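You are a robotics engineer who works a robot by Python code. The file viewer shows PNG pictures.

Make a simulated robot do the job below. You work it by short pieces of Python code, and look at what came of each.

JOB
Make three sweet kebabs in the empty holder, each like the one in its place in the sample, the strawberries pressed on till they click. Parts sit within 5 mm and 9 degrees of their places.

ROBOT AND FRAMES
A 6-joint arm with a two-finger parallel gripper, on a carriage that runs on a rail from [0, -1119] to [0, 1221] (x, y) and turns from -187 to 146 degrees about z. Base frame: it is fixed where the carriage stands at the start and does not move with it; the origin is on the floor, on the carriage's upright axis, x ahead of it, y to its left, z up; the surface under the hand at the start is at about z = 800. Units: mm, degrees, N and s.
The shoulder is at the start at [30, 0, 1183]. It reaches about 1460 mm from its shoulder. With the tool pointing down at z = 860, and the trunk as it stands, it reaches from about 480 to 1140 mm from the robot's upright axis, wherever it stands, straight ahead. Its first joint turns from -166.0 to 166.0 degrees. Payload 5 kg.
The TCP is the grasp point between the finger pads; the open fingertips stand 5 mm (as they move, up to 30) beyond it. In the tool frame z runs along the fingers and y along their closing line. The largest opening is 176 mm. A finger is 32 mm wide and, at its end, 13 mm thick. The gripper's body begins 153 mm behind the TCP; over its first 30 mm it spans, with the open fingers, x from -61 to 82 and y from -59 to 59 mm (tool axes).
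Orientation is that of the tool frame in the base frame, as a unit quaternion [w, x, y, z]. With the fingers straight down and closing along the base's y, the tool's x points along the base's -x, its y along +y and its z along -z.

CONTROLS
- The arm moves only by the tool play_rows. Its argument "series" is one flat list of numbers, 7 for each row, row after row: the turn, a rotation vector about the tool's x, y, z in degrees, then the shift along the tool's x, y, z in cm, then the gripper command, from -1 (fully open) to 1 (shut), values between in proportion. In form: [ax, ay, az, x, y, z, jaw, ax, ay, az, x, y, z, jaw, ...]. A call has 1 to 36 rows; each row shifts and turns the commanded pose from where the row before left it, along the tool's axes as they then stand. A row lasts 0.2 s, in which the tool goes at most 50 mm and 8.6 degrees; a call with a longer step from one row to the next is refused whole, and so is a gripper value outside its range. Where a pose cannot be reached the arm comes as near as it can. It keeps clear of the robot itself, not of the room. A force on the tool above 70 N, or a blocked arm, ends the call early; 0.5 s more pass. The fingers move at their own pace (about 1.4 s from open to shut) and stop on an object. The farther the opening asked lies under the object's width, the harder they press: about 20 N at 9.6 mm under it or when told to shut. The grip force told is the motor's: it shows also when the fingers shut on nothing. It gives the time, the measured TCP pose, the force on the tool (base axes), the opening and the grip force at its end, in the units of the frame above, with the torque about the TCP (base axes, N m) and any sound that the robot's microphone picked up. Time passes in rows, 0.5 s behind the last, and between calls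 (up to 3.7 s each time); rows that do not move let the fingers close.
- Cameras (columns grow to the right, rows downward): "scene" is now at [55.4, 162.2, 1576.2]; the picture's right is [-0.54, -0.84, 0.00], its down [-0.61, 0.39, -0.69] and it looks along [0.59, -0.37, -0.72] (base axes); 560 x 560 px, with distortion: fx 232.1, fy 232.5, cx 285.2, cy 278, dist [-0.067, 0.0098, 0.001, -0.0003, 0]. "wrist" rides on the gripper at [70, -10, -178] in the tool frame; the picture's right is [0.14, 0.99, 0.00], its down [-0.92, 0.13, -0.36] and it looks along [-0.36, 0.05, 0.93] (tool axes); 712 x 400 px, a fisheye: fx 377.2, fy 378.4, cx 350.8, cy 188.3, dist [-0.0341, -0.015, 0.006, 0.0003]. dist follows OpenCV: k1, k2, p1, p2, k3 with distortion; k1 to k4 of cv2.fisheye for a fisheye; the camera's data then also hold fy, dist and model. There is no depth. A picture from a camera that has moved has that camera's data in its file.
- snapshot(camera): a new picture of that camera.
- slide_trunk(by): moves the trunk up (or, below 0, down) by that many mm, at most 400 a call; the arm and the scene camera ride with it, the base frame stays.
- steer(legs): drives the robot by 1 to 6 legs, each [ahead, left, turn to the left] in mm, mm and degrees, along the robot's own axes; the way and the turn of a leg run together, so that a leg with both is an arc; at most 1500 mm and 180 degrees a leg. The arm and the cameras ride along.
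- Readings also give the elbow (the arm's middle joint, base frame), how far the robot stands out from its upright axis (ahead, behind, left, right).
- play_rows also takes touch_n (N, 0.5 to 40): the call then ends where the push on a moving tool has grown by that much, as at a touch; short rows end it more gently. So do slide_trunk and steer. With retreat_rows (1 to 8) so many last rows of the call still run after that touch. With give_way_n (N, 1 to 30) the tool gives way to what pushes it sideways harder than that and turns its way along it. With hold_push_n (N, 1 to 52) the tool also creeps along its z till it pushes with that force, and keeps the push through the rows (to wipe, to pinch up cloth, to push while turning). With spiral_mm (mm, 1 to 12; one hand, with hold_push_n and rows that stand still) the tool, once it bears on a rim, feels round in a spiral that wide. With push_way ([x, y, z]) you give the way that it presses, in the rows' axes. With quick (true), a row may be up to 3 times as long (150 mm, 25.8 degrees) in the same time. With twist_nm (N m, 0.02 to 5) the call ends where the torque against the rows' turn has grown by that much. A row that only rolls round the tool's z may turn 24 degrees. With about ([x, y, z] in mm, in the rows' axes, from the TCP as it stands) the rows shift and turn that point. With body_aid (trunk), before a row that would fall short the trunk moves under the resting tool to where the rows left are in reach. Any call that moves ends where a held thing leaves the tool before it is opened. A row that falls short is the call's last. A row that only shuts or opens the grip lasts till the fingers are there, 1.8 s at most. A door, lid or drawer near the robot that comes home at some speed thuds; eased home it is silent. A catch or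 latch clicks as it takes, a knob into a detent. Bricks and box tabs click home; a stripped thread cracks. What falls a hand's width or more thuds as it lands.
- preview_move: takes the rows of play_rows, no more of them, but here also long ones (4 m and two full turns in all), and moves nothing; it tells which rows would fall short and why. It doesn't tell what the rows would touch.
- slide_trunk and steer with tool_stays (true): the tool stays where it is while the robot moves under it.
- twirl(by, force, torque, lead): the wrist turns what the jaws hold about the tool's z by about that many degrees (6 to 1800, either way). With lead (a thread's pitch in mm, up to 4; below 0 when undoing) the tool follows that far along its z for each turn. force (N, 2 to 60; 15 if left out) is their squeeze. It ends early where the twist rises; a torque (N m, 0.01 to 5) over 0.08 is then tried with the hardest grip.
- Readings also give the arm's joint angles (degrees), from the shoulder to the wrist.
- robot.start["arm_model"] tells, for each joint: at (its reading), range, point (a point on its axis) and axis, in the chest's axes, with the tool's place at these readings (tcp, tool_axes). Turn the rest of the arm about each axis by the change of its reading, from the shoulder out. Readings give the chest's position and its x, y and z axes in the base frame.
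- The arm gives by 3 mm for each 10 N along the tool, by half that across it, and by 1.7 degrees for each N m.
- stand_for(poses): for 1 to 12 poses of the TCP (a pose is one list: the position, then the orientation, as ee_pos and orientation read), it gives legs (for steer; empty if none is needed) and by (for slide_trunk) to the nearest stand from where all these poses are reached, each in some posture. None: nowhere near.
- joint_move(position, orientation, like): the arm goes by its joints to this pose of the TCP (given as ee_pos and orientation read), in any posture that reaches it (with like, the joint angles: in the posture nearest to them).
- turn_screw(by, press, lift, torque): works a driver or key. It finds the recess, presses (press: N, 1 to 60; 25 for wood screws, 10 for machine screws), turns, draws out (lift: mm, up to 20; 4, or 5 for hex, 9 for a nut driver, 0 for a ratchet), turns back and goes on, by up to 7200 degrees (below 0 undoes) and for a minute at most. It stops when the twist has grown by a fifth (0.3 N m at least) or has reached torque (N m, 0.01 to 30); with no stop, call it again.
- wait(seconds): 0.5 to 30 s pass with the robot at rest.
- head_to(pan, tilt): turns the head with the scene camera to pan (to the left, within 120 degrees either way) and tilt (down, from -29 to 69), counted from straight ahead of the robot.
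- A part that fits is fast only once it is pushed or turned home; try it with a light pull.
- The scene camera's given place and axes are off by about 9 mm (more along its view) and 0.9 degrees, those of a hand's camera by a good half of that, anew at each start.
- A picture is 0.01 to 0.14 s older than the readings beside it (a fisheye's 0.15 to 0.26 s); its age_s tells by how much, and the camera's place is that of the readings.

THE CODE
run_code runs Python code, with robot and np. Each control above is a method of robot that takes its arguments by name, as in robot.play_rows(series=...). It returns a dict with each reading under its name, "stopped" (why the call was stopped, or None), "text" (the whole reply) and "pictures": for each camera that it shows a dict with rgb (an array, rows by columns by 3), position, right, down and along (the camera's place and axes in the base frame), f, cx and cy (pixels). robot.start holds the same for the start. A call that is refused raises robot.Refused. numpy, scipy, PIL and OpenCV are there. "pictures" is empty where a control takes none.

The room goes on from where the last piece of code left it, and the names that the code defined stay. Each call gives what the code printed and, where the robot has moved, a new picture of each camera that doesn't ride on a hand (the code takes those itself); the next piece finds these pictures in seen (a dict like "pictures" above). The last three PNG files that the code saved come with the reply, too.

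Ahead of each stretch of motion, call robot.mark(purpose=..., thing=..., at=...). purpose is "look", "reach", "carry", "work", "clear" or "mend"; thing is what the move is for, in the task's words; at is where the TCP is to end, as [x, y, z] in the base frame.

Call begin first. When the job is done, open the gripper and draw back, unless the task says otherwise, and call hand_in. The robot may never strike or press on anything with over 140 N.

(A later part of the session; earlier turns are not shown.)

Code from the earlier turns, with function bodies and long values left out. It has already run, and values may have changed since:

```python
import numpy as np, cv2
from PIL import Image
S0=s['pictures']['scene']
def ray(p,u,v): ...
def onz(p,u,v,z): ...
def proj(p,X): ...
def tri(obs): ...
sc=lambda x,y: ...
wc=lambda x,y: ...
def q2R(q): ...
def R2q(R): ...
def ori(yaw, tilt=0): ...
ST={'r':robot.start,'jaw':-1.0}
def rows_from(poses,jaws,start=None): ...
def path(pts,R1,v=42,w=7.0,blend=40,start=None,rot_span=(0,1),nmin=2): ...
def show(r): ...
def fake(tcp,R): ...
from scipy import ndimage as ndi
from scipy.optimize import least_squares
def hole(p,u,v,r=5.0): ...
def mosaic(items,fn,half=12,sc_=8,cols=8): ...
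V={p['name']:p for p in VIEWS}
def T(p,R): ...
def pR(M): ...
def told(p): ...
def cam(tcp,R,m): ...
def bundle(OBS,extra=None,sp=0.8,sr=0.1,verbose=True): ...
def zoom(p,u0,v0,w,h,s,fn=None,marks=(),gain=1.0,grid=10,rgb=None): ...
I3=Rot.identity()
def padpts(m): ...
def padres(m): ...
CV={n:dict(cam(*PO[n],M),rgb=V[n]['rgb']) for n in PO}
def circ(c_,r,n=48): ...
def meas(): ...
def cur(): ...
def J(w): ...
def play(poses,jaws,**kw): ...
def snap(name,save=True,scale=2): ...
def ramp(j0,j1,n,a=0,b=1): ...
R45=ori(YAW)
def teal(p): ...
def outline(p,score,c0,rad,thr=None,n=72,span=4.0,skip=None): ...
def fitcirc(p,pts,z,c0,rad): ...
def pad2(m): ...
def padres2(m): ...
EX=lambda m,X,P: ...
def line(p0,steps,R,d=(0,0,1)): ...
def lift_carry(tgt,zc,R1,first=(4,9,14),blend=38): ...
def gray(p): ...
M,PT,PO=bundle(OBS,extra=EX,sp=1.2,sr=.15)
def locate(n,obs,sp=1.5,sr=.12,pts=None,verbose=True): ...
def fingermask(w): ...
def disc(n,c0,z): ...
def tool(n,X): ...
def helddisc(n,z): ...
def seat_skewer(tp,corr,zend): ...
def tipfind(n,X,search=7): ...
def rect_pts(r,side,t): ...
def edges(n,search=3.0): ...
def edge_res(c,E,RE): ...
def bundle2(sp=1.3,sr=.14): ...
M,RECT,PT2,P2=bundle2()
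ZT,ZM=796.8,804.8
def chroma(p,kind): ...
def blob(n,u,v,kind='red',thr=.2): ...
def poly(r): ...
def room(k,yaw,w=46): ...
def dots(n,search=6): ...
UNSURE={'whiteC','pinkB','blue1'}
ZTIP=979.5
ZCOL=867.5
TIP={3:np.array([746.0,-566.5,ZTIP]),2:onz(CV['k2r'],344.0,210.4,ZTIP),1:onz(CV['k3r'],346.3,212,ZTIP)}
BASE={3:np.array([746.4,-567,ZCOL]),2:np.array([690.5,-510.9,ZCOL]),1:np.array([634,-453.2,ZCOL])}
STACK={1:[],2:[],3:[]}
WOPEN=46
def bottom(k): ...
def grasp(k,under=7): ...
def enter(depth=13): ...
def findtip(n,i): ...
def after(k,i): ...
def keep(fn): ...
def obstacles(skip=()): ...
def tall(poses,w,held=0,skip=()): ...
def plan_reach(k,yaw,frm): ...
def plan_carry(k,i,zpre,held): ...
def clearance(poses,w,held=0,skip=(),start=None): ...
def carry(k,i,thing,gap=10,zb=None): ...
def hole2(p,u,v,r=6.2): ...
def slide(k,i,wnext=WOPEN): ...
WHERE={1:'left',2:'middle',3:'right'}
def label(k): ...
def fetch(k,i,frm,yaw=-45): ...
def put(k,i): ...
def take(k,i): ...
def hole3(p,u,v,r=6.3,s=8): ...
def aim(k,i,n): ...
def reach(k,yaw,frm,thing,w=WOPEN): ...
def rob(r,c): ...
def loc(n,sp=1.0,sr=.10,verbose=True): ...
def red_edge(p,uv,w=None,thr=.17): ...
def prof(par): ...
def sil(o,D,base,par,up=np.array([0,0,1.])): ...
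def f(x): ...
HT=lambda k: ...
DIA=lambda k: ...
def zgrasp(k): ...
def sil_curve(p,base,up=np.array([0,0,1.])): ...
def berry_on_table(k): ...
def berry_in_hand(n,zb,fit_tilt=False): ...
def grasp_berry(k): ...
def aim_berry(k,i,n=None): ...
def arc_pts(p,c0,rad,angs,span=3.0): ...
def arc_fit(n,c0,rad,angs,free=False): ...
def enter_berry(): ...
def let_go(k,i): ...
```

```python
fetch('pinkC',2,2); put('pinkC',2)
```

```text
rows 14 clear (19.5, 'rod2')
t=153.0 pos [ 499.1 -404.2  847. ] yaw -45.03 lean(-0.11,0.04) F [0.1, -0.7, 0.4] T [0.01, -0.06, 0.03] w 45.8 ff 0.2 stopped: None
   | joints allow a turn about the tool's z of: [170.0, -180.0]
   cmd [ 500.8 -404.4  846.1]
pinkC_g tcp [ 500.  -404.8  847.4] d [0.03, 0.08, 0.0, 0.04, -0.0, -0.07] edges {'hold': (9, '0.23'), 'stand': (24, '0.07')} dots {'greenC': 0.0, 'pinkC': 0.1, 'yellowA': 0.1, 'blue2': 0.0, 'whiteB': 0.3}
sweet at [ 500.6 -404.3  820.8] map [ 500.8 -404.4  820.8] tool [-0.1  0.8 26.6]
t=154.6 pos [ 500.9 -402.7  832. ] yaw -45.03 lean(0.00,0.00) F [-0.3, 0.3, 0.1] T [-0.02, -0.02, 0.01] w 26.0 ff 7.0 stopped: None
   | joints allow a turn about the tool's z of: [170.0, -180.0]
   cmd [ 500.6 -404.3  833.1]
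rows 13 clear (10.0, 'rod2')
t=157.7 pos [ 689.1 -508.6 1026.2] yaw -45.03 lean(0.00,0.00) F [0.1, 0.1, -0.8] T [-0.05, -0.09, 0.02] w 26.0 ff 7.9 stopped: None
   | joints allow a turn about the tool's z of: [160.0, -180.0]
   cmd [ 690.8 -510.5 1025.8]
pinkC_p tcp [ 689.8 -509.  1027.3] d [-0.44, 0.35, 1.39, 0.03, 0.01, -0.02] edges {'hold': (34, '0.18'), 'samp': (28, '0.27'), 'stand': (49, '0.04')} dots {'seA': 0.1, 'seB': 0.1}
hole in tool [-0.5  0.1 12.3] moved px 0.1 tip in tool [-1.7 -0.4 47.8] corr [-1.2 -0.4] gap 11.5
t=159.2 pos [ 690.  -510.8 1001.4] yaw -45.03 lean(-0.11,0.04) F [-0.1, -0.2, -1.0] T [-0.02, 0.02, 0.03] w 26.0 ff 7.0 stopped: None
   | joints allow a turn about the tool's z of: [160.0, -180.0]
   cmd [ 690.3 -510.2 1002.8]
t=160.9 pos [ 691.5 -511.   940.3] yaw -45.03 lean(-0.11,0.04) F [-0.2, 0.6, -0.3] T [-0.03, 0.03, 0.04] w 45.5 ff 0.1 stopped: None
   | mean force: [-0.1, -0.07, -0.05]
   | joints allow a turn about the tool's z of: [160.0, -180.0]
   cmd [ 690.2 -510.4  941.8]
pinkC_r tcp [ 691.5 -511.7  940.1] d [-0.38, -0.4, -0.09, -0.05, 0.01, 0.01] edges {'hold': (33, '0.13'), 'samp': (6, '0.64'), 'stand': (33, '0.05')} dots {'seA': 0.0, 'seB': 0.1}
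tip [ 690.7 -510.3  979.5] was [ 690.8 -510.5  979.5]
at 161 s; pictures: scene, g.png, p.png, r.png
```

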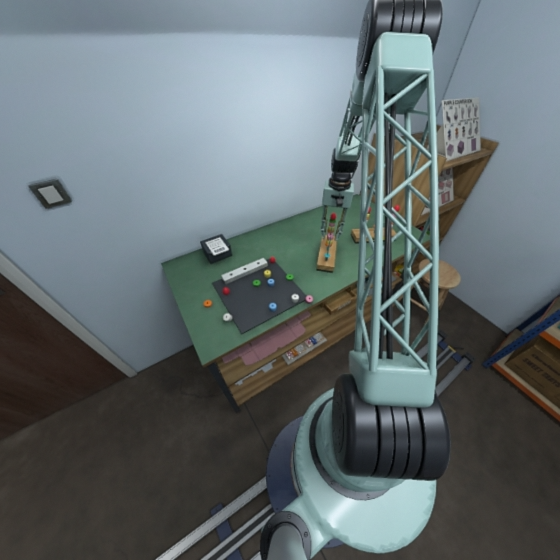

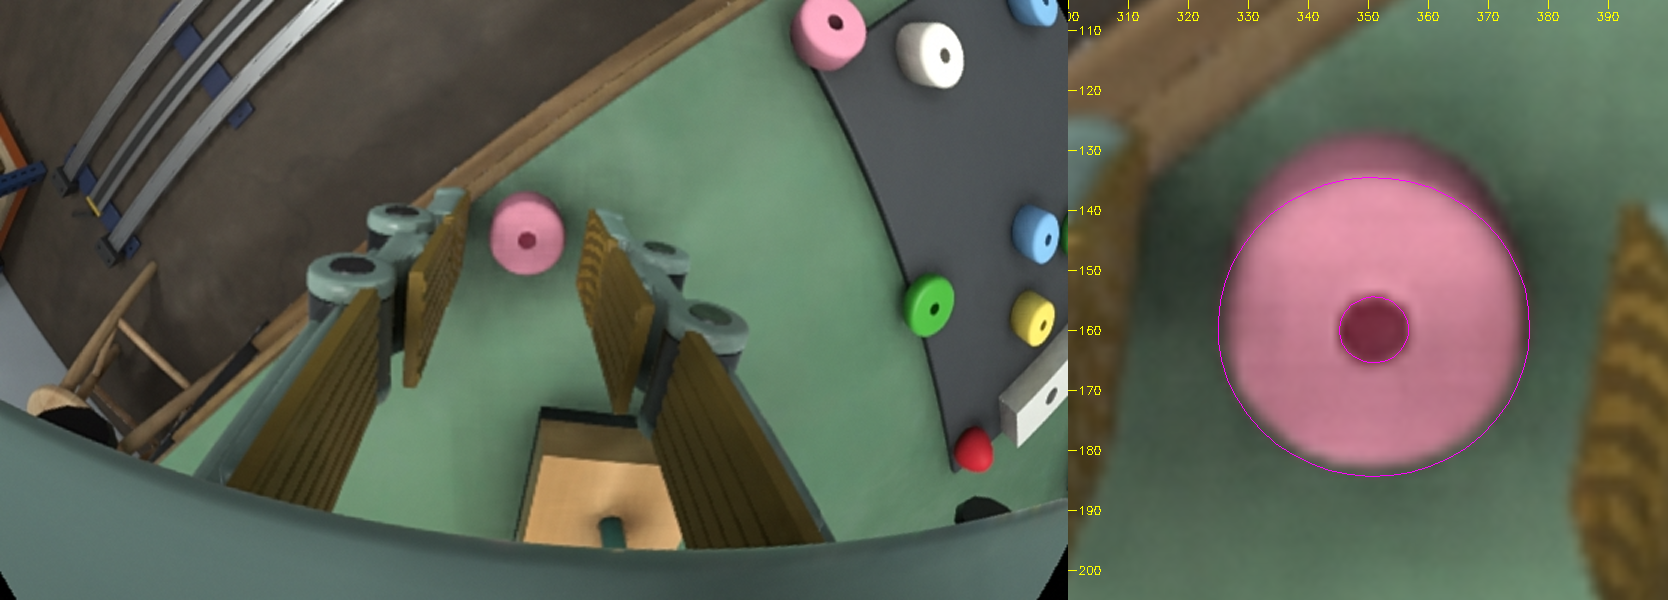

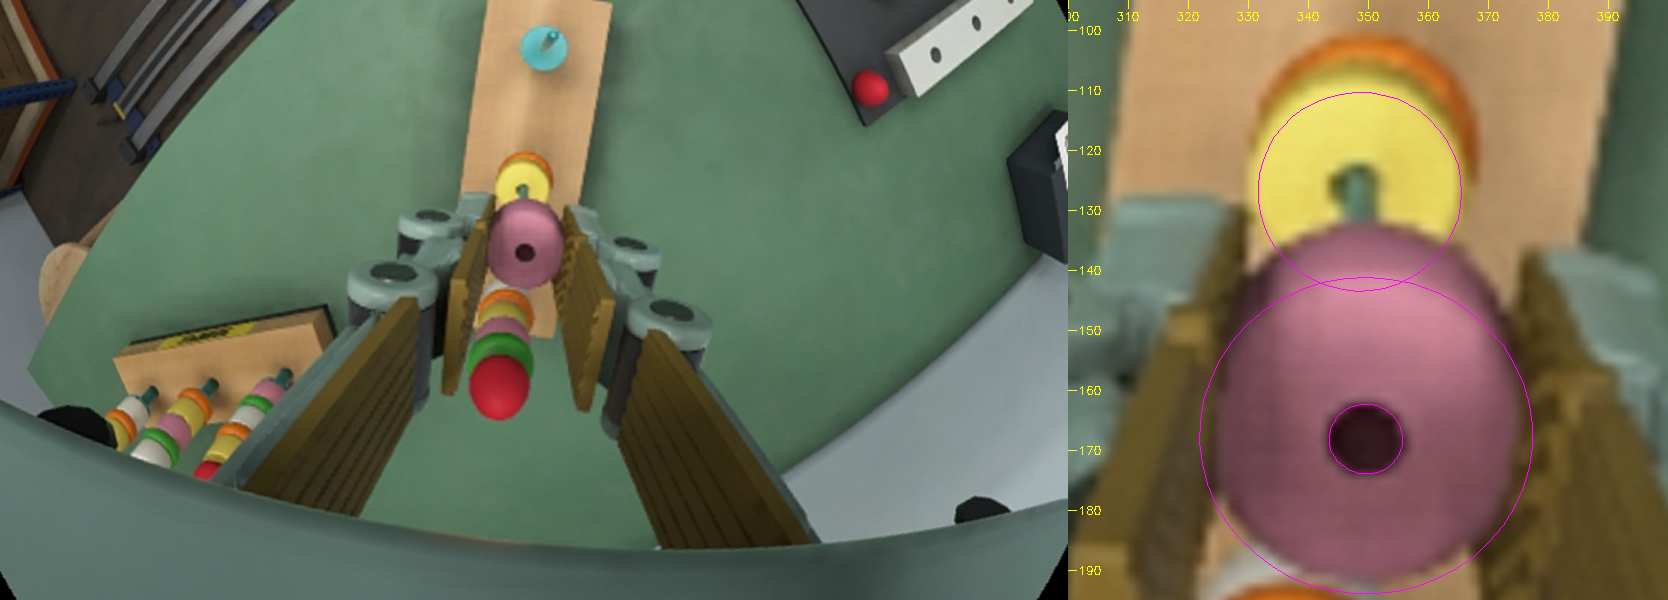

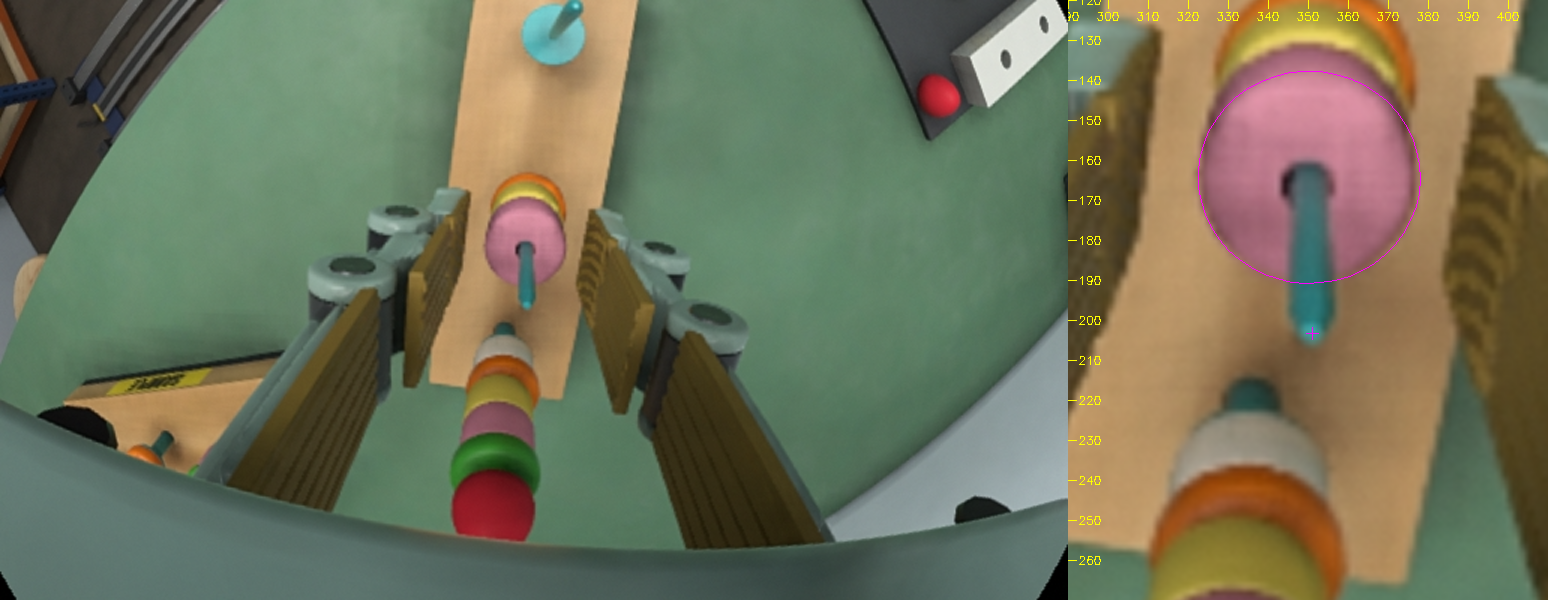

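```python
fetch('greenC',2,2); put('greenC',2)
```

```text
rows 14 clear (19.6, 'rod2')
t=164.2 pos [ 651.3 -253.9  851.2] yaw -45.03 lean(-0.11,0.04) F [-0.4, 1.0, -0.4] T [0.02, -0.04, 0.02] w 45.5 ff 0.0 stopped: None
   | joints allow a turn about the tool's z of: [150.0, -190.0]
   cmd [ 654.2 -254.7  850.4]
greenC_g tcp [ 652.3 -254.   850.9] d [0.32, -0.46, 0.15, -0.1, 0.09, 0.04] edges {'hold': (9, '0.20'), 'stand': (55, '0.08')} dots {'greenA': 0.1, 'greenC': 0.2, 'yellowA': 0.2, 'blue2': 0.3, 'seA': 0.2, 'seB': 0.5}
sweet at [ 654.3 -254.7  816.8] map [ 654.2 -254.7  816.8] tool [-2.1  1.  34.1]
t=165.6 pos [ 654.1 -254.5  837.4] yaw -45.03 lean(-0.11,0.04) F [-0.1, -0.1, 0.9] T [0.02, -0.05, -0.02] w 29.5 ff 6.8 stopped: None
   | joints allow a turn about the tool's z of: [150.0, -190.0]
   cmd [ 654.3 -254.7  837.4]
rows 13 clear (10.0, 'rod2')
t=168.7 pos [ 689.9 -509.6 1024.3] yaw -45.03 lean(-0.11,0.04) F [-0.4, 0.9, -0.4] T [-0.07, 0.0, -0.01] w 29.5 ff 6.7 stopped: None
   | joints allow a turn about the tool's z of: [160.0, -180.0]
   cmd [ 690.7 -510.3 1022.1]
greenC_p tcp [ 689.7 -509.2 1024.1] d [-0.57, 0.28, 0.11, 0.2, -0.04, -0.1] edges {'hold': (32, '0.13'), 'samp': (26, '0.35'), 'stand': (49, '0.04')} dots {'seA': 0.0, 'seB': 0.1}
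hole in tool [ 0.1 -0.1 20.6] moved px 0.1 tip in tool [-1.7 -0.2 44.6] corr [-1.8 -0.1] gap 12.0
t=170.4 pos [ 693.5 -511.1  996.9] yaw -45.18 lean(0.21,-0.09) F [-0.5, -0.4, -0.1] T [-0.02, 0.01, -0.01] w 29.5 ff 6.9 stopped: None
   | joints allow a turn about the tool's z of: [160.0, -180.0]
   cmd [ 690.9 -510.5  999.1]
t=171.7 pos [ 690.7 -510.9  962. ] yaw -45.18 lean(-0.06,0.15) F [0.4, -0.5, -0.1] T [-0.03, 0.0, 0.0] w 46.6 ff 0.1 stopped: None
   | mean force: [0.14, -0.35, 0.0]
   | joints allow a turn about the tool's z of: [160.0, -180.0]
   cmd [ 690.8 -510.5  962.1]
greenC_r tcp [ 692.7 -511.4  961. ] d [0.72, -0.27, -0.22, -0.07, -0.02, 0.03] edges {'hold': (34, '0.18'), 'samp': (13, '0.21'), 'stand': (39, '0.05')} dots {'seA': 0.0, 'seB': 0.1}
tip [ 690.4 -509.8  979.5] was [ 690.7 -510.3  979.5]
at 172 s; pictures: scene, g.png, p.png, r.png
```

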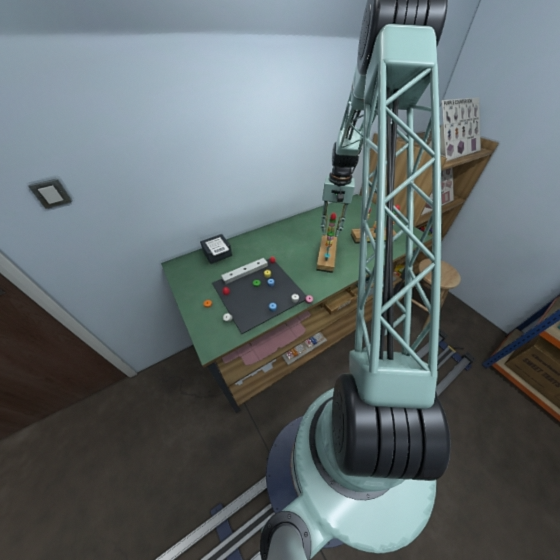

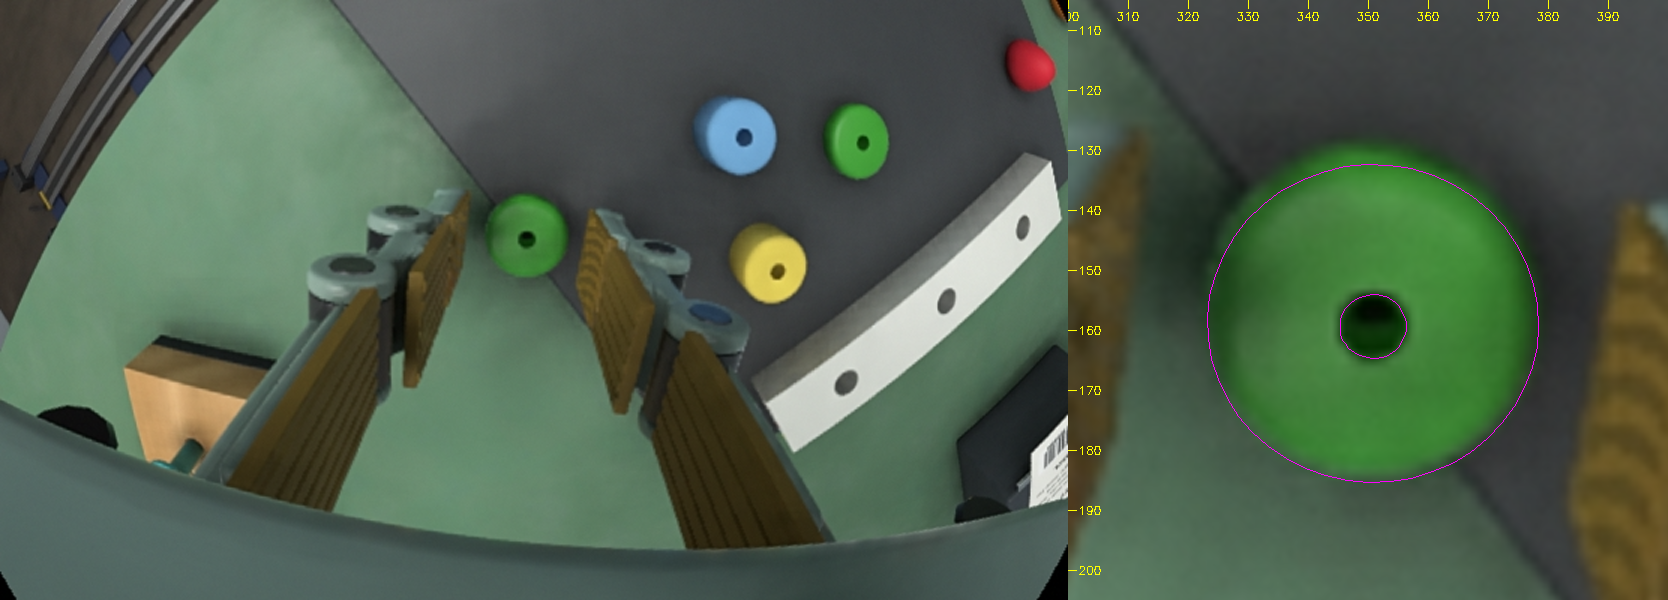

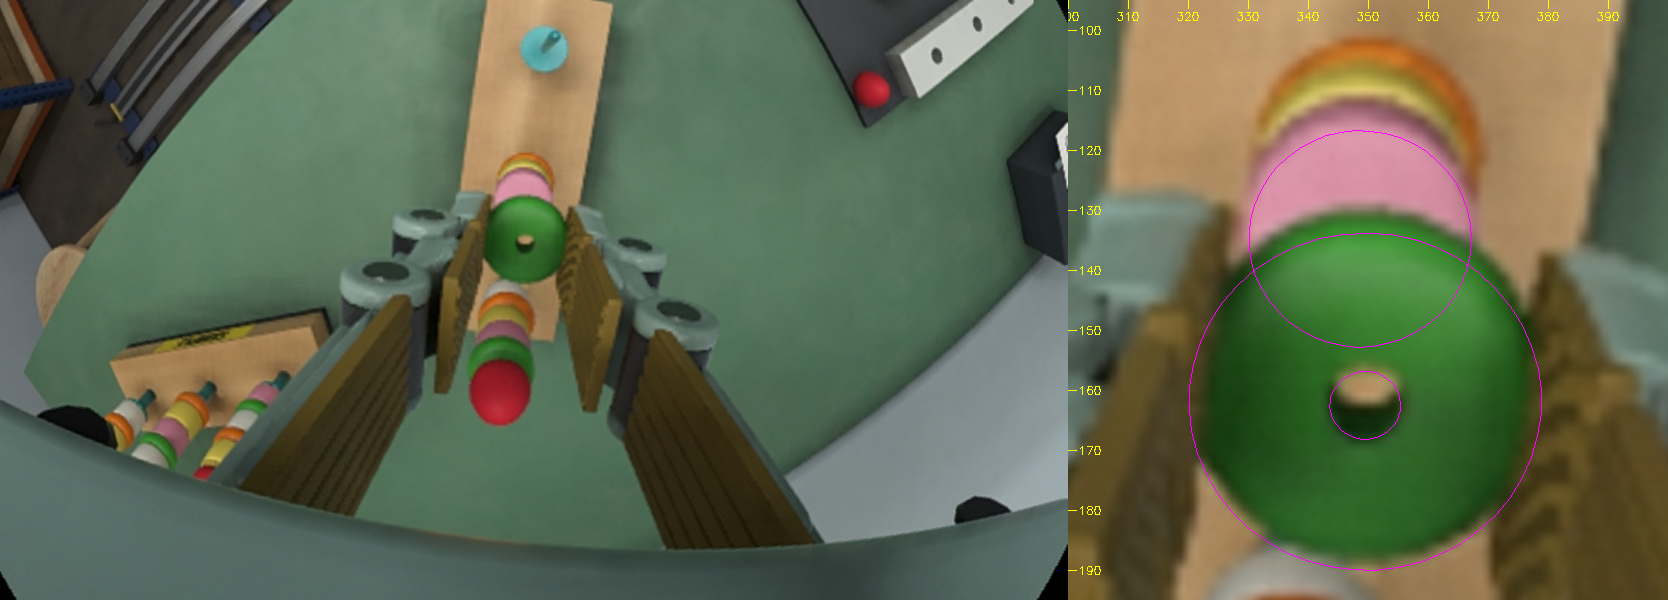

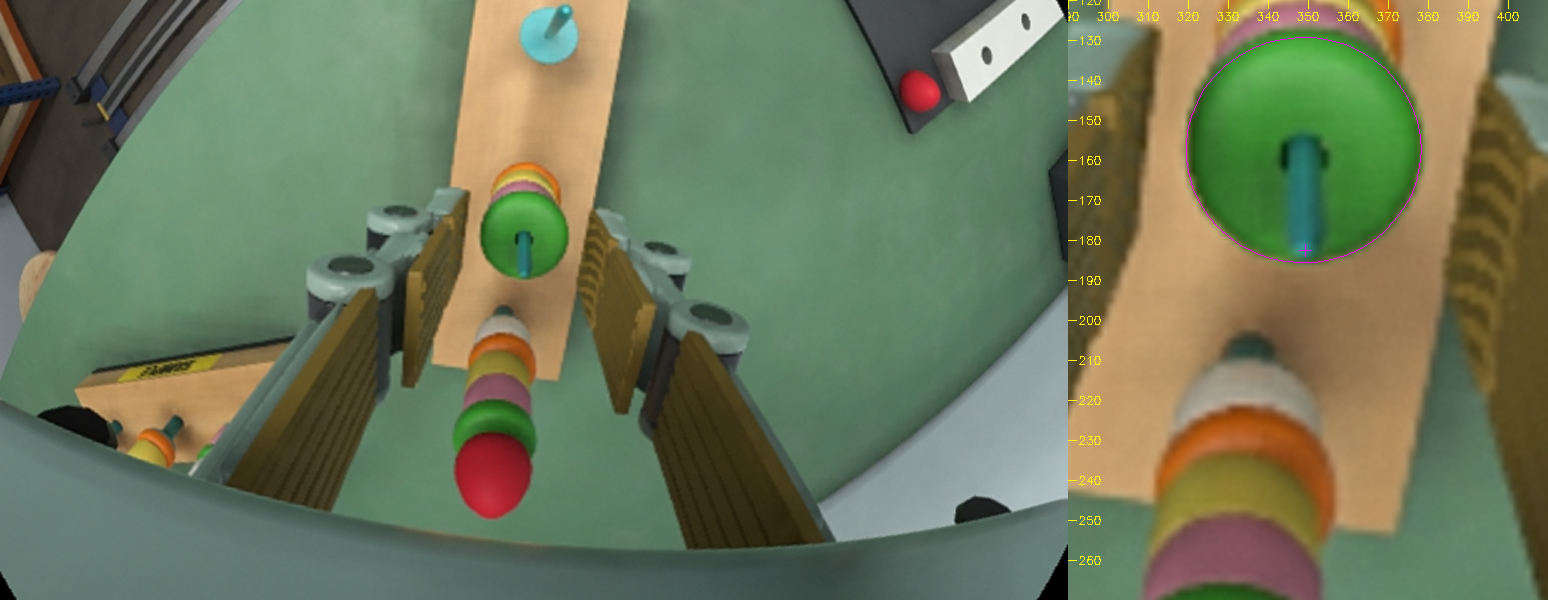

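```python
def cyl_prof(R=14.8,H_=24,e=2.2):
    t=np.linspace(0,np.pi/2,6); z=np.r_[e-e*np.cos(t),np.linspace(e,H_-e,30)[1:-1],H_-e+e*np.sin(t)]; r=np.r_[R-e+e*np.sin(t),[R]*28,R-e+e*np.cos(t)]; return z,r
def axis(a): v=np.array([a[0],a[1],1.]); return v/np.linalg.norm(v)
def cyl_curve(p,top,up):
    z,r=cyl_prof(); e1=np.cross(up,[0,1,0.]); e1/=np.linalg.norm(e1); e2=np.cross(up,e1); t=np.linspace(0,2*np.pi,72)
    P=np.concatenate([top+(a-24)*up+b*(np.outer(np.cos(t),e1)+np.outer(np.sin(t),e2)) for a,b in zip(z[[0,2,3,5,-6,-4,-3,-1]],r[[0,2,3,5,-6,-4,-3,-1]])]); h=cv2.convexHull(proj(p,P).astype('f4'))[:,0]; return np.vstack([h,h[:1]])
def cyl_sil(o,D,top,up):
    z,r=cyl_prof(); Cn=top+(z-24)[:,None]*up; t=((Cn-o)@up)[None,:]/(D@up)[:,None]
    return (np.linalg.norm(o+t[...,None]*D[:,None,:]-Cn[None],axis=2)-r).min(1)
def blob_edge(p,uv,score,thr):
    m=score>thr; lab,_=ndi.label(m); mm=ndi.binary_fill_holes(lab==lab[int(uv[1]),int(uv[0])])
    big=cv2.resize(score,None,fx=4,fy=4,interpolation=cv2.INTER_LINEAR); mb=cv2.resize(ndi.binary_dilation(mm,iterations=1).astype('u1'),None,fx=4,fy=4,interpolation=cv2.INTER_NEAREST)
    c=max(cv2.findContours(((big>thr)&(mb>0)).astype('u1'),cv2.RETR_EXTERNAL,cv2.CHAIN_APPROX_NONE)[0],key=len)[:,0][::6]; c=(c+.5)/4-.5
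    return c[(c.min(1)>2)&(c[:,0]<709)]
def pinks(n): f=V[n]['rgb'].astype(float); return f[...,0]-f[...,1]
def whites(n): return V[n]['rgb'][...,0].astype(float)
FITS={}
for k,views in {'pinkB':[('pinkC_g',(557,15),(548,28),pinks,14),('k3',(20,50),(28,52),pinks,14),('orangeC_g',None,(350,3),pinks,10),('k2',None,(57,8),pinks,14),('w1',None,(335,4),pinks,14)],
                'whiteC':[('orangeA_g',(315,32),(312,50),whites,115),('w1',(594,72),(586,72),whites,125)]}.items():
    dat=[];hs=[]
    for n,h,c,fn,thr in views:
        pts=blob_edge(CV[n],c,fn(n),thr); dat.append((n,CV[n]['position'],np.array([ray(CV[n],*q)[1] for q in pts]),pts))
        if h: hs.append((CV[n],*hole(V[n],*h,r=2.6 if n in('k3','w1') else 8)))
    top0,e=tri(hs); print(k,'top',top0,e)
    f=lambda x:np.r_[np.concatenate([cyl_sil(o,D,x[:3],axis(x[3:]))*.5 for n,o,D,_ in dat]),np.concatenate([(proj(p,x[:3])[0]-[u,v])*3 for p,u,v in hs])]
    s=min((least_squares(f,np.r_[top0,a0],loss='soft_l1',f_scale=.4) for a0 in([0,0],[-.3,-.2],[0,.3])),key=lambda s:s.cost)
    top,up=s.x[:3],axis(s.x[3:]); FITS[k]=(top,up); tilt=np.degrees(np.arccos(up[2])); bot=top-24*up
    print('top',top,'up',np.round(up,3).tolist(),'tilt %.1f'%tilt,'toward %.0f'%np.degrees(np.arctan2(up[1],up[0])),'bottom',bot,'lowest %.1f'%(bot[2]-13.5*np.sin(np.radians(tilt))))
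    Image.fromarray(np.hstack([zoom(V[n],max(0,pts[:,0].mean()-40),max(0,pts[:,1].mean()-35),80,80,5,marks=[cyl_curve(CV[n],top,up),proj(CV[n],top)]) for n,_,_,pts in dat[:4]])).save(k+'.png')
print('mat edges',onz(CV['orangeA_g'],375/1.5,0,ZM),onz(CV['orangeA_g'],510/1.5,178/1.5,ZM),onz(CV['pinkC_g'],822/1.5,72/1.5,ZM),onz(CV['pinkC_g'],905/1.5,5/1.5,ZM),onz(CV['pinkC_g'],870/1.5,33/1.5,ZM),'table edge',onz(CV['pinkC_g'],760/1.5,2/1.5,ZT))
```

```text
pinkB top [ 498.3 -249.6  824.3] [array([-0. ,  0.1]), array([-0. , -0.1])]
top [ 498.9 -248.7  826. ] up [-0.284, 0.082, 0.955] tilt 17.2 toward 164 bottom [ 505.7 -250.7  803.1] lowest 799.1
whiteC top [601.4  79.5 824.6] [array([-0.1, -0.1]), array([-0. ,  0.1])]
top [601.5  79.5 825.5] up [-0.068, 0.34, 0.938] tilt 20.3 toward 101 bottom [603.1  71.4 802.9] lowest 798.3
mat edges [557.8  60.2 804.8] [651.7  58.3 804.8] [ 518.2 -257.9  804.8] [ 514.5 -193.9  804.8] [ 516.  -223.1  804.8] table edge [ 479.2 -263.6  796.8]
at 172 s; pictures: pinkB.png, whiteC.png
```

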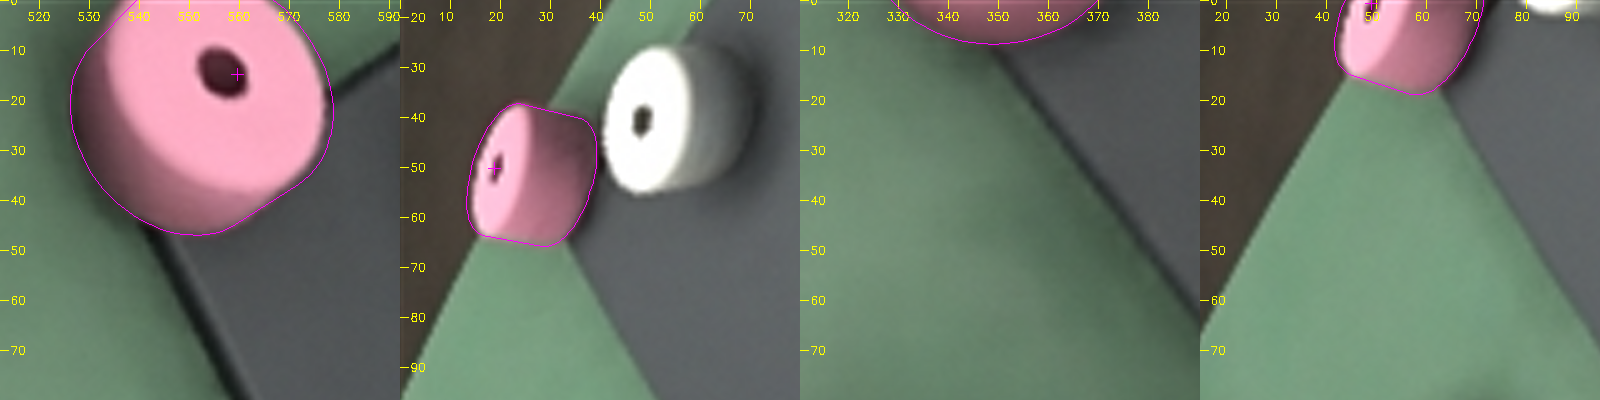

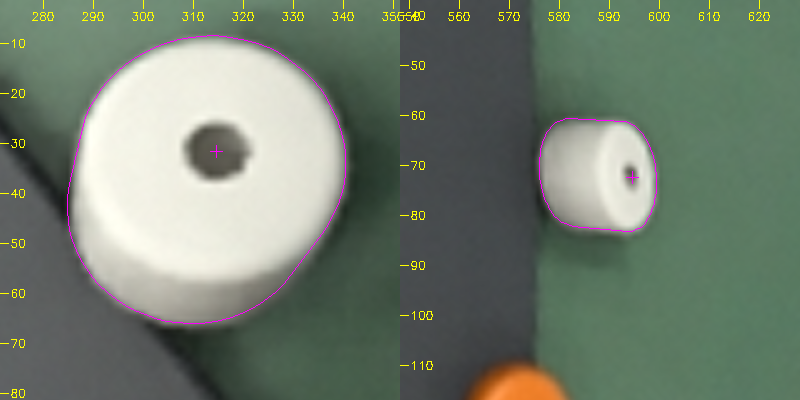

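```python
PT['pinkB']=np.array([501,-249.5,829.]); PT['whiteC']=np.array([602,77,829.])
print([(y,room('whiteB',y)) for y in(-70,-85,-95,-105)])
fetch('whiteB',2,2,yaw=-88); put('whiteB',2)
```

```text
[(-70, (np.float64(2.5102971359509603), 'pinkB')), (-85, (np.float64(11.633713928612401), 'pinkB')), (-95, (np.float64(17.82558388327773), 'pinkB')), (-105, (np.float64(22.51559578121627), 'pinkB'))]
rows 15 clear (13.6, 'pinkB')
t=175.1 pos [ 537.3 -201.7  854.2] yaw -87.89 lean(-0.00,0.16) F [-0.1, -0.8, -0.2] T [0.02, -0.01, 0.0] w 46.6 ff 0.0 stopped: None
   | joints allow a turn about the tool's z of: [110.0, -240.0]
   cmd [ 536.5 -202.6  854.1]
whiteB_g tcp [ 538.9 -203.4  859.3] d [1.13, -0.52, 4.59, -0.05, -0.2, -0.12] edges {'stand': (56, '0.15')} dots {'greenA': 0.9, 'yellowA': 0.3, 'blue2': 0.5, 'whiteB': 1.3, 'seA': 0.2, 'seB': 0.1}
sweet at [ 537.4 -202.5  828.8] map [ 536.5 -202.6  828.8] tool [ 1.  -1.5 30.5]
t=176.7 pos [ 533.3 -202.5  836.3] yaw -88.06 lean(0.24,-0.08) F [-1.5, -0.3, 4.6] T [-0.06, 0.04, -0.02] w 30.1 ff 15.7 stopped: None
   | joints allow a turn about the tool's z of: [110.0, -250.0]
   cmd [ 537.4 -202.5  841.1]
rows 15 clear (10.0, 'rod2')
t=180.2 pos [ 687.8 -510.8 1020.6] yaw -44.92 lean(-0.26,-0.02) F [-0.4, -0.3, -0.5] T [-0.04, 0.0, -0.01] w 30.1 ff 16.1 stopped: None
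   | joints allow a turn about the tool's z of: [160.0, -180.0]
   cmd [ 690.4 -509.8 1025.8]
whiteB_p tcp [ 687.9 -509.6 1018.2] d [-0.66, 2.03, -2.17, -0.13, 0.09, 0.25] edges {'hold': (33, '0.42'), 'samp': (25, '0.20'), 'stand': (50, '0.47')} dots {'seA': 0.6, 'seB': 0.4}
hole in tool [-2.4  0.3 12.3] moved px 0.2 tip in tool [-2.   1.9 38.7] corr [0.4 1.6] gap 2.4
Traceback (most recent call last):
  File "code65", line 4, in <module>
    fetch('whiteB',2,2,yaw=-88); put('whiteB',2)
                                 ~~~^^^^^^^^^^^^
  File "code45", line 18, in put
    assert np.linalg.norm(ST['corr'])<5 and ST['moved']<1.5 and ST['gap']>4
           ^^^^^^^^^^^^^^^^^^^^^^^^^^^^^^^^^^^^^^^^^^^^^^^^^^^^^^^^^^^^^^^^
AssertionError
at 180 s; pictures: scene, g.png, p.png
```

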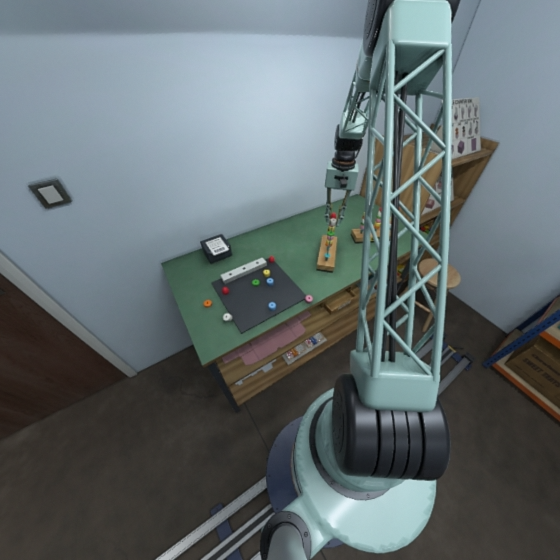

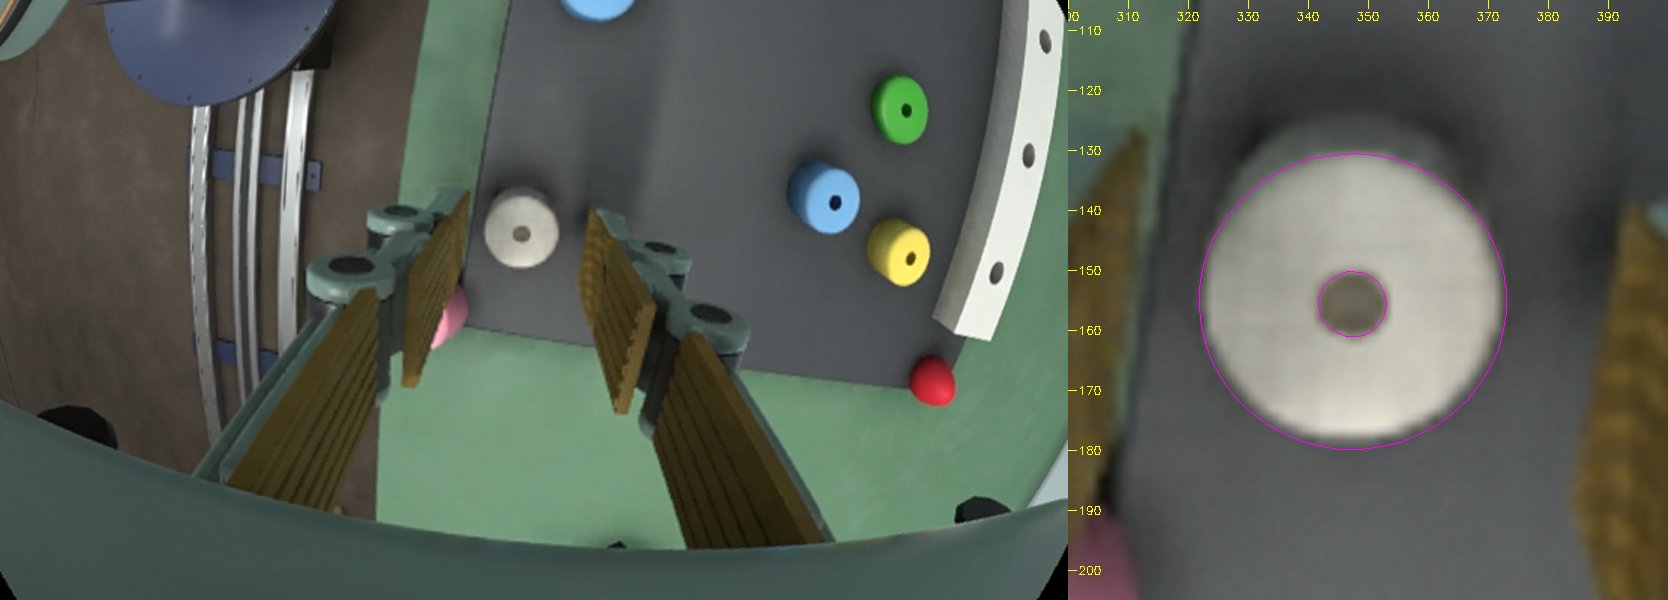

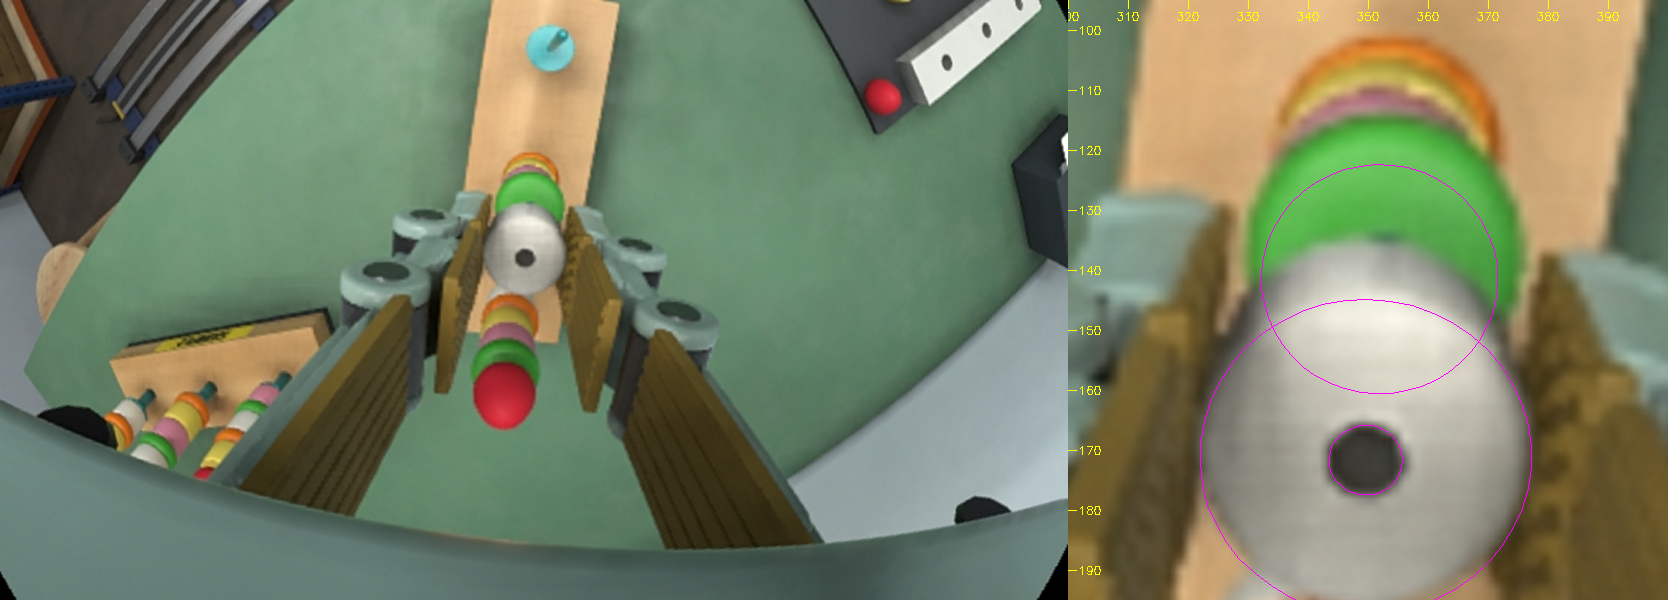

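```python
Snow=seen['scene']
Image.fromarray(np.vstack([np.hstack([zoom(p,195,245,140,95,6) for p in (S0,Snow)])])).save('a.png')
Image.fromarray(np.hstack([cv2.resize(V[n]['rgb'],(890,500),interpolation=cv2.INTER_CUBIC) for n in('whiteB_g','whiteB_c')])).save('b.png')
RECT_ALL=dict(RECT); RECT={k:v for k,v in RECT_ALL.items() if k!='stand'}; UN0=set(UNSURE); UNSURE|={'seA','seB','greenA','yellowA','blue2'}
loc('whiteB_p'); loc('greenC_p')
for n in('greenC_p','whiteB_p'):
    print(n,[onz(CV[n],*hole(V[n],*proj(CV[n],PT[k])[0],r=7),829) for k in('seA','seB')],disc(n,BASE[1],ZCOL)[0])
ct=cam([0,0,0],I3,M)
for n in('whiteA_p','whiteB_p'):
    c=dict(ct,rgb=V[n]['rgb']); uv=hole3(V[n],349.5,169)
    pts=[]
    h=onz(c,*uv,10); f_=V[n]['rgb'].astype(float)
    for t in np.radians(np.r_[-25:26:5,155:206:5]):
        rr=np.linspace(12,18.5 if abs(t)>2 else 15.5,61); q=proj(c,h+np.outer(rr,[np.cos(t),np.sin(t),0])); pts.append(q)
    print(n,uv)
Image.fromarray(np.hstack([zoom(V[n],310,120,85,90,8) for n in('whiteA_p','whiteB_p')])).save('c.png')
```

```text
whiteB_p tcp [ 688.7 -511.6 1019.8] d [0.17, 0.11, -0.63, 0.08, -0.02, 0.01] edges {'hold': (33, '0.13'), 'samp': (26, '0.32')} dots {}
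greenC_p tcp [ 689.8 -509.  1023.4] d [-0.47, 0.48, -0.61, 0.12, -0.01, -0.08] edges {'hold': (32, '0.20'), 'samp': (26, '0.31')} dots {}
greenC_p [array([ 798.2, -171.3,  829. ]), array([ 798.2, -101.9,  829. ])] [ 633.8 -452.8  867.5]
whiteB_p [array([ 803.5, -169.3,  829. ]), array([802.9, -99.9, 829. ])] [ 633.9 -453.2  867.5]
whiteA_p (np.float64(349.4461645025157), np.float64(167.36926231203503))
whiteB_p (np.float64(349.5364782481337), np.float64(171.63730630113494))
at 180 s; pictures: a.png, b.png, c.png
```

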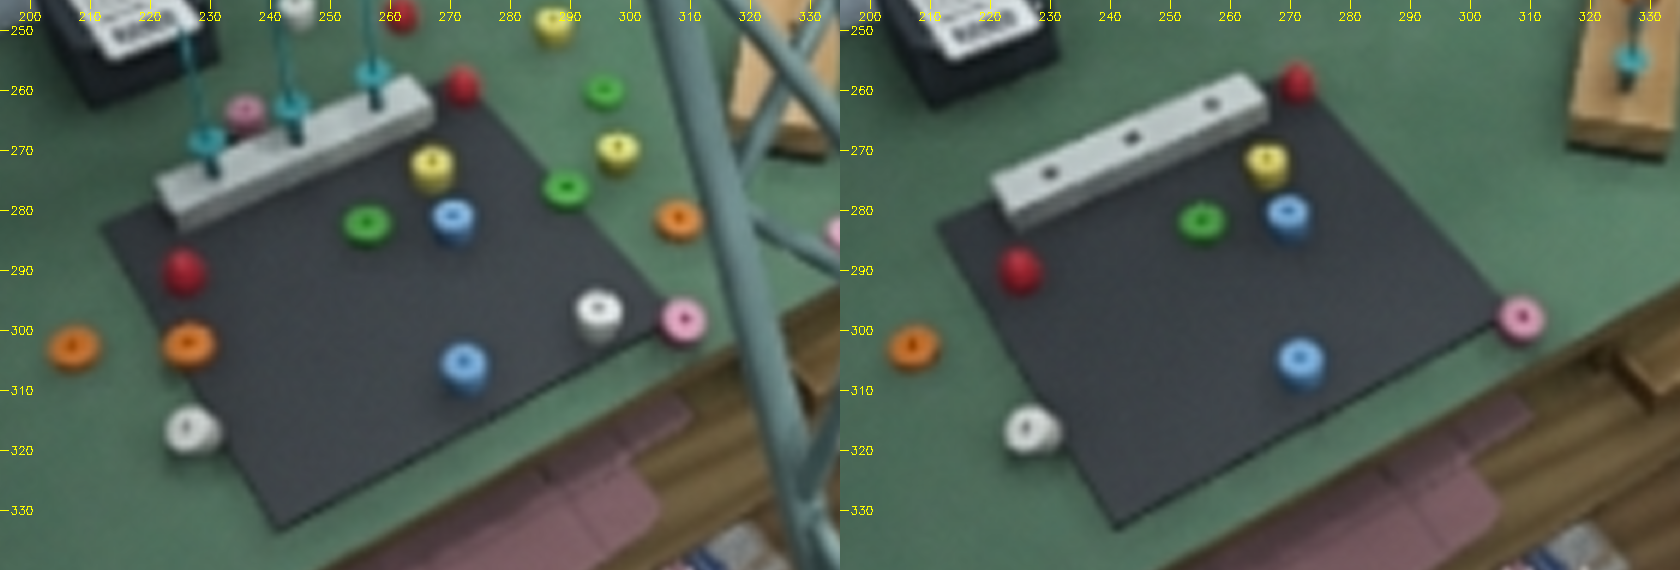

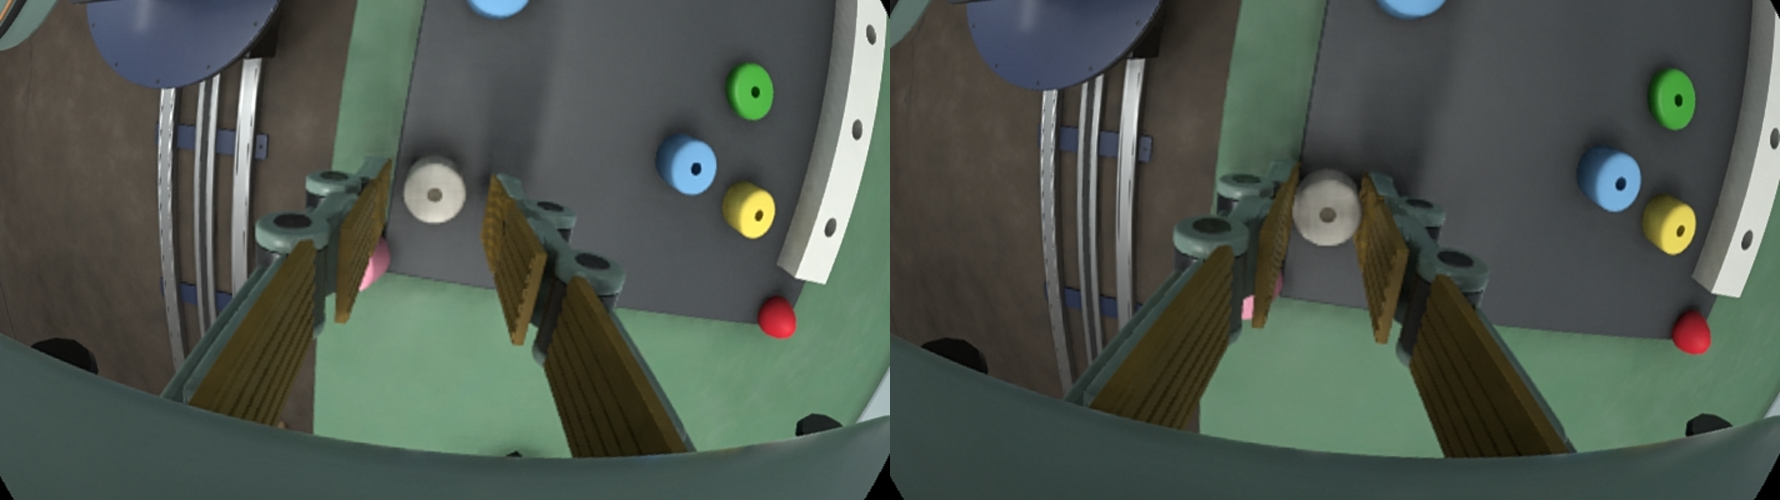

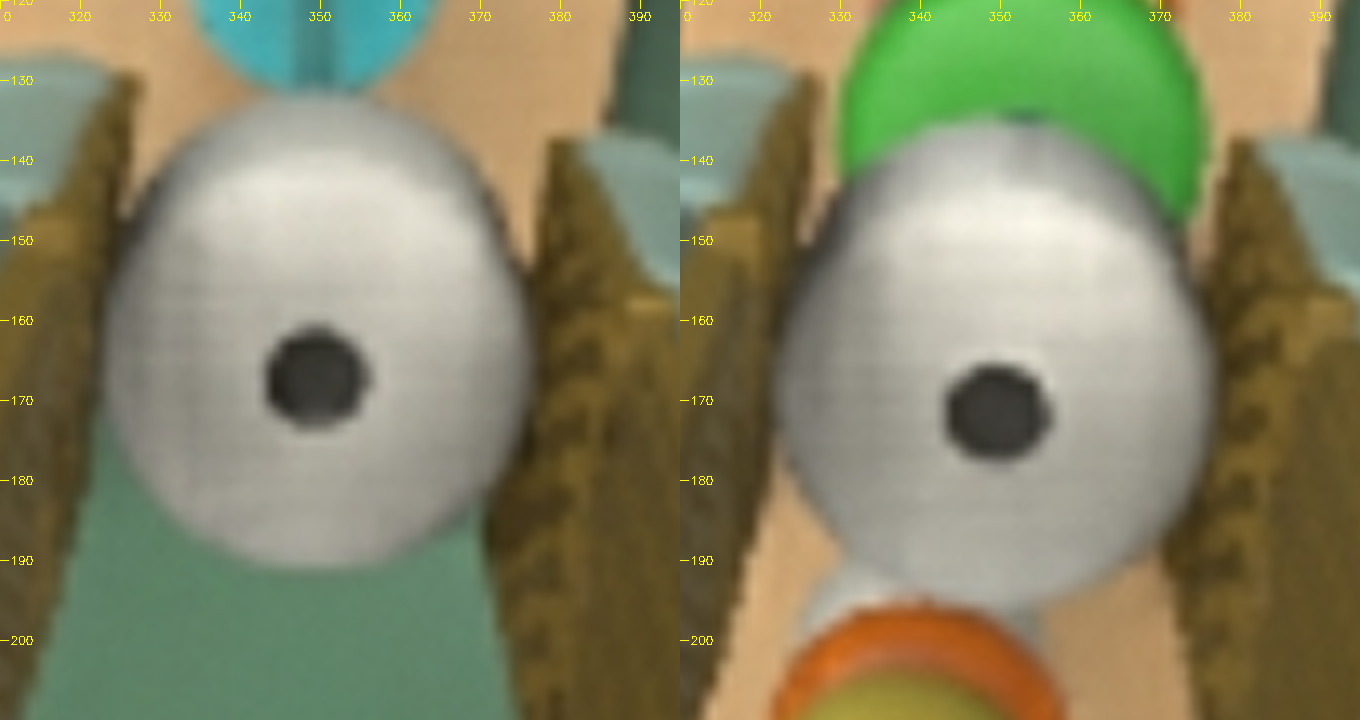

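```python
ST['ztop']=6.8; ST['cmd']=(PO['whiteB_p'][0].copy(),R45)
aim('whiteB',2,'whiteB_p'); keep('p.png'); put('whiteB',2)
```

```text
hole in tool [-0.6  0.1  6.8] moved px 0.2 tip in tool [-0.1  2.5 40.3] corr [0.4 2.5] gap 9.5
t=181.8 pos [ 689.8 -506.9  998.6] yaw -44.92 lean(0.06,-0.15) F [0.0, 0.2, -0.2] T [0.02, -0.01, 0.01] w 30.1 ff 15.9 stopped: None
   | joints allow a turn about the tool's z of: [160.0, -180.0]
   cmd [ 690.1 -509.5  997.3]
t=182.8 pos [ 689.1 -508.1  972.7] yaw -44.92 lean(-0.04,-0.11) F [-0.3, -0.5, 0.3] T [-0.02, -0.04, -0.04] w 46.2 ff 0.1 stopped: None
   | mean force: [0.22, -0.25, 0.22]
   | joints allow a turn about the tool's z of: [160.0, -180.0]
   cmd [ 690.  -509.7  972.3]
whiteB_r tcp [ 690.1 -508.   972.3] d [0.19, 0.1, -0.2, -0.0, -0.01, -0.02] edges {'hold': (37, '0.17'), 'samp': (18, '0.25')} dots {}
tip [ 691.2 -510.6  979.5] was [ 690.4 -509.8  979.5]
at 183 s; pictures: scene, p.png, r.png
```

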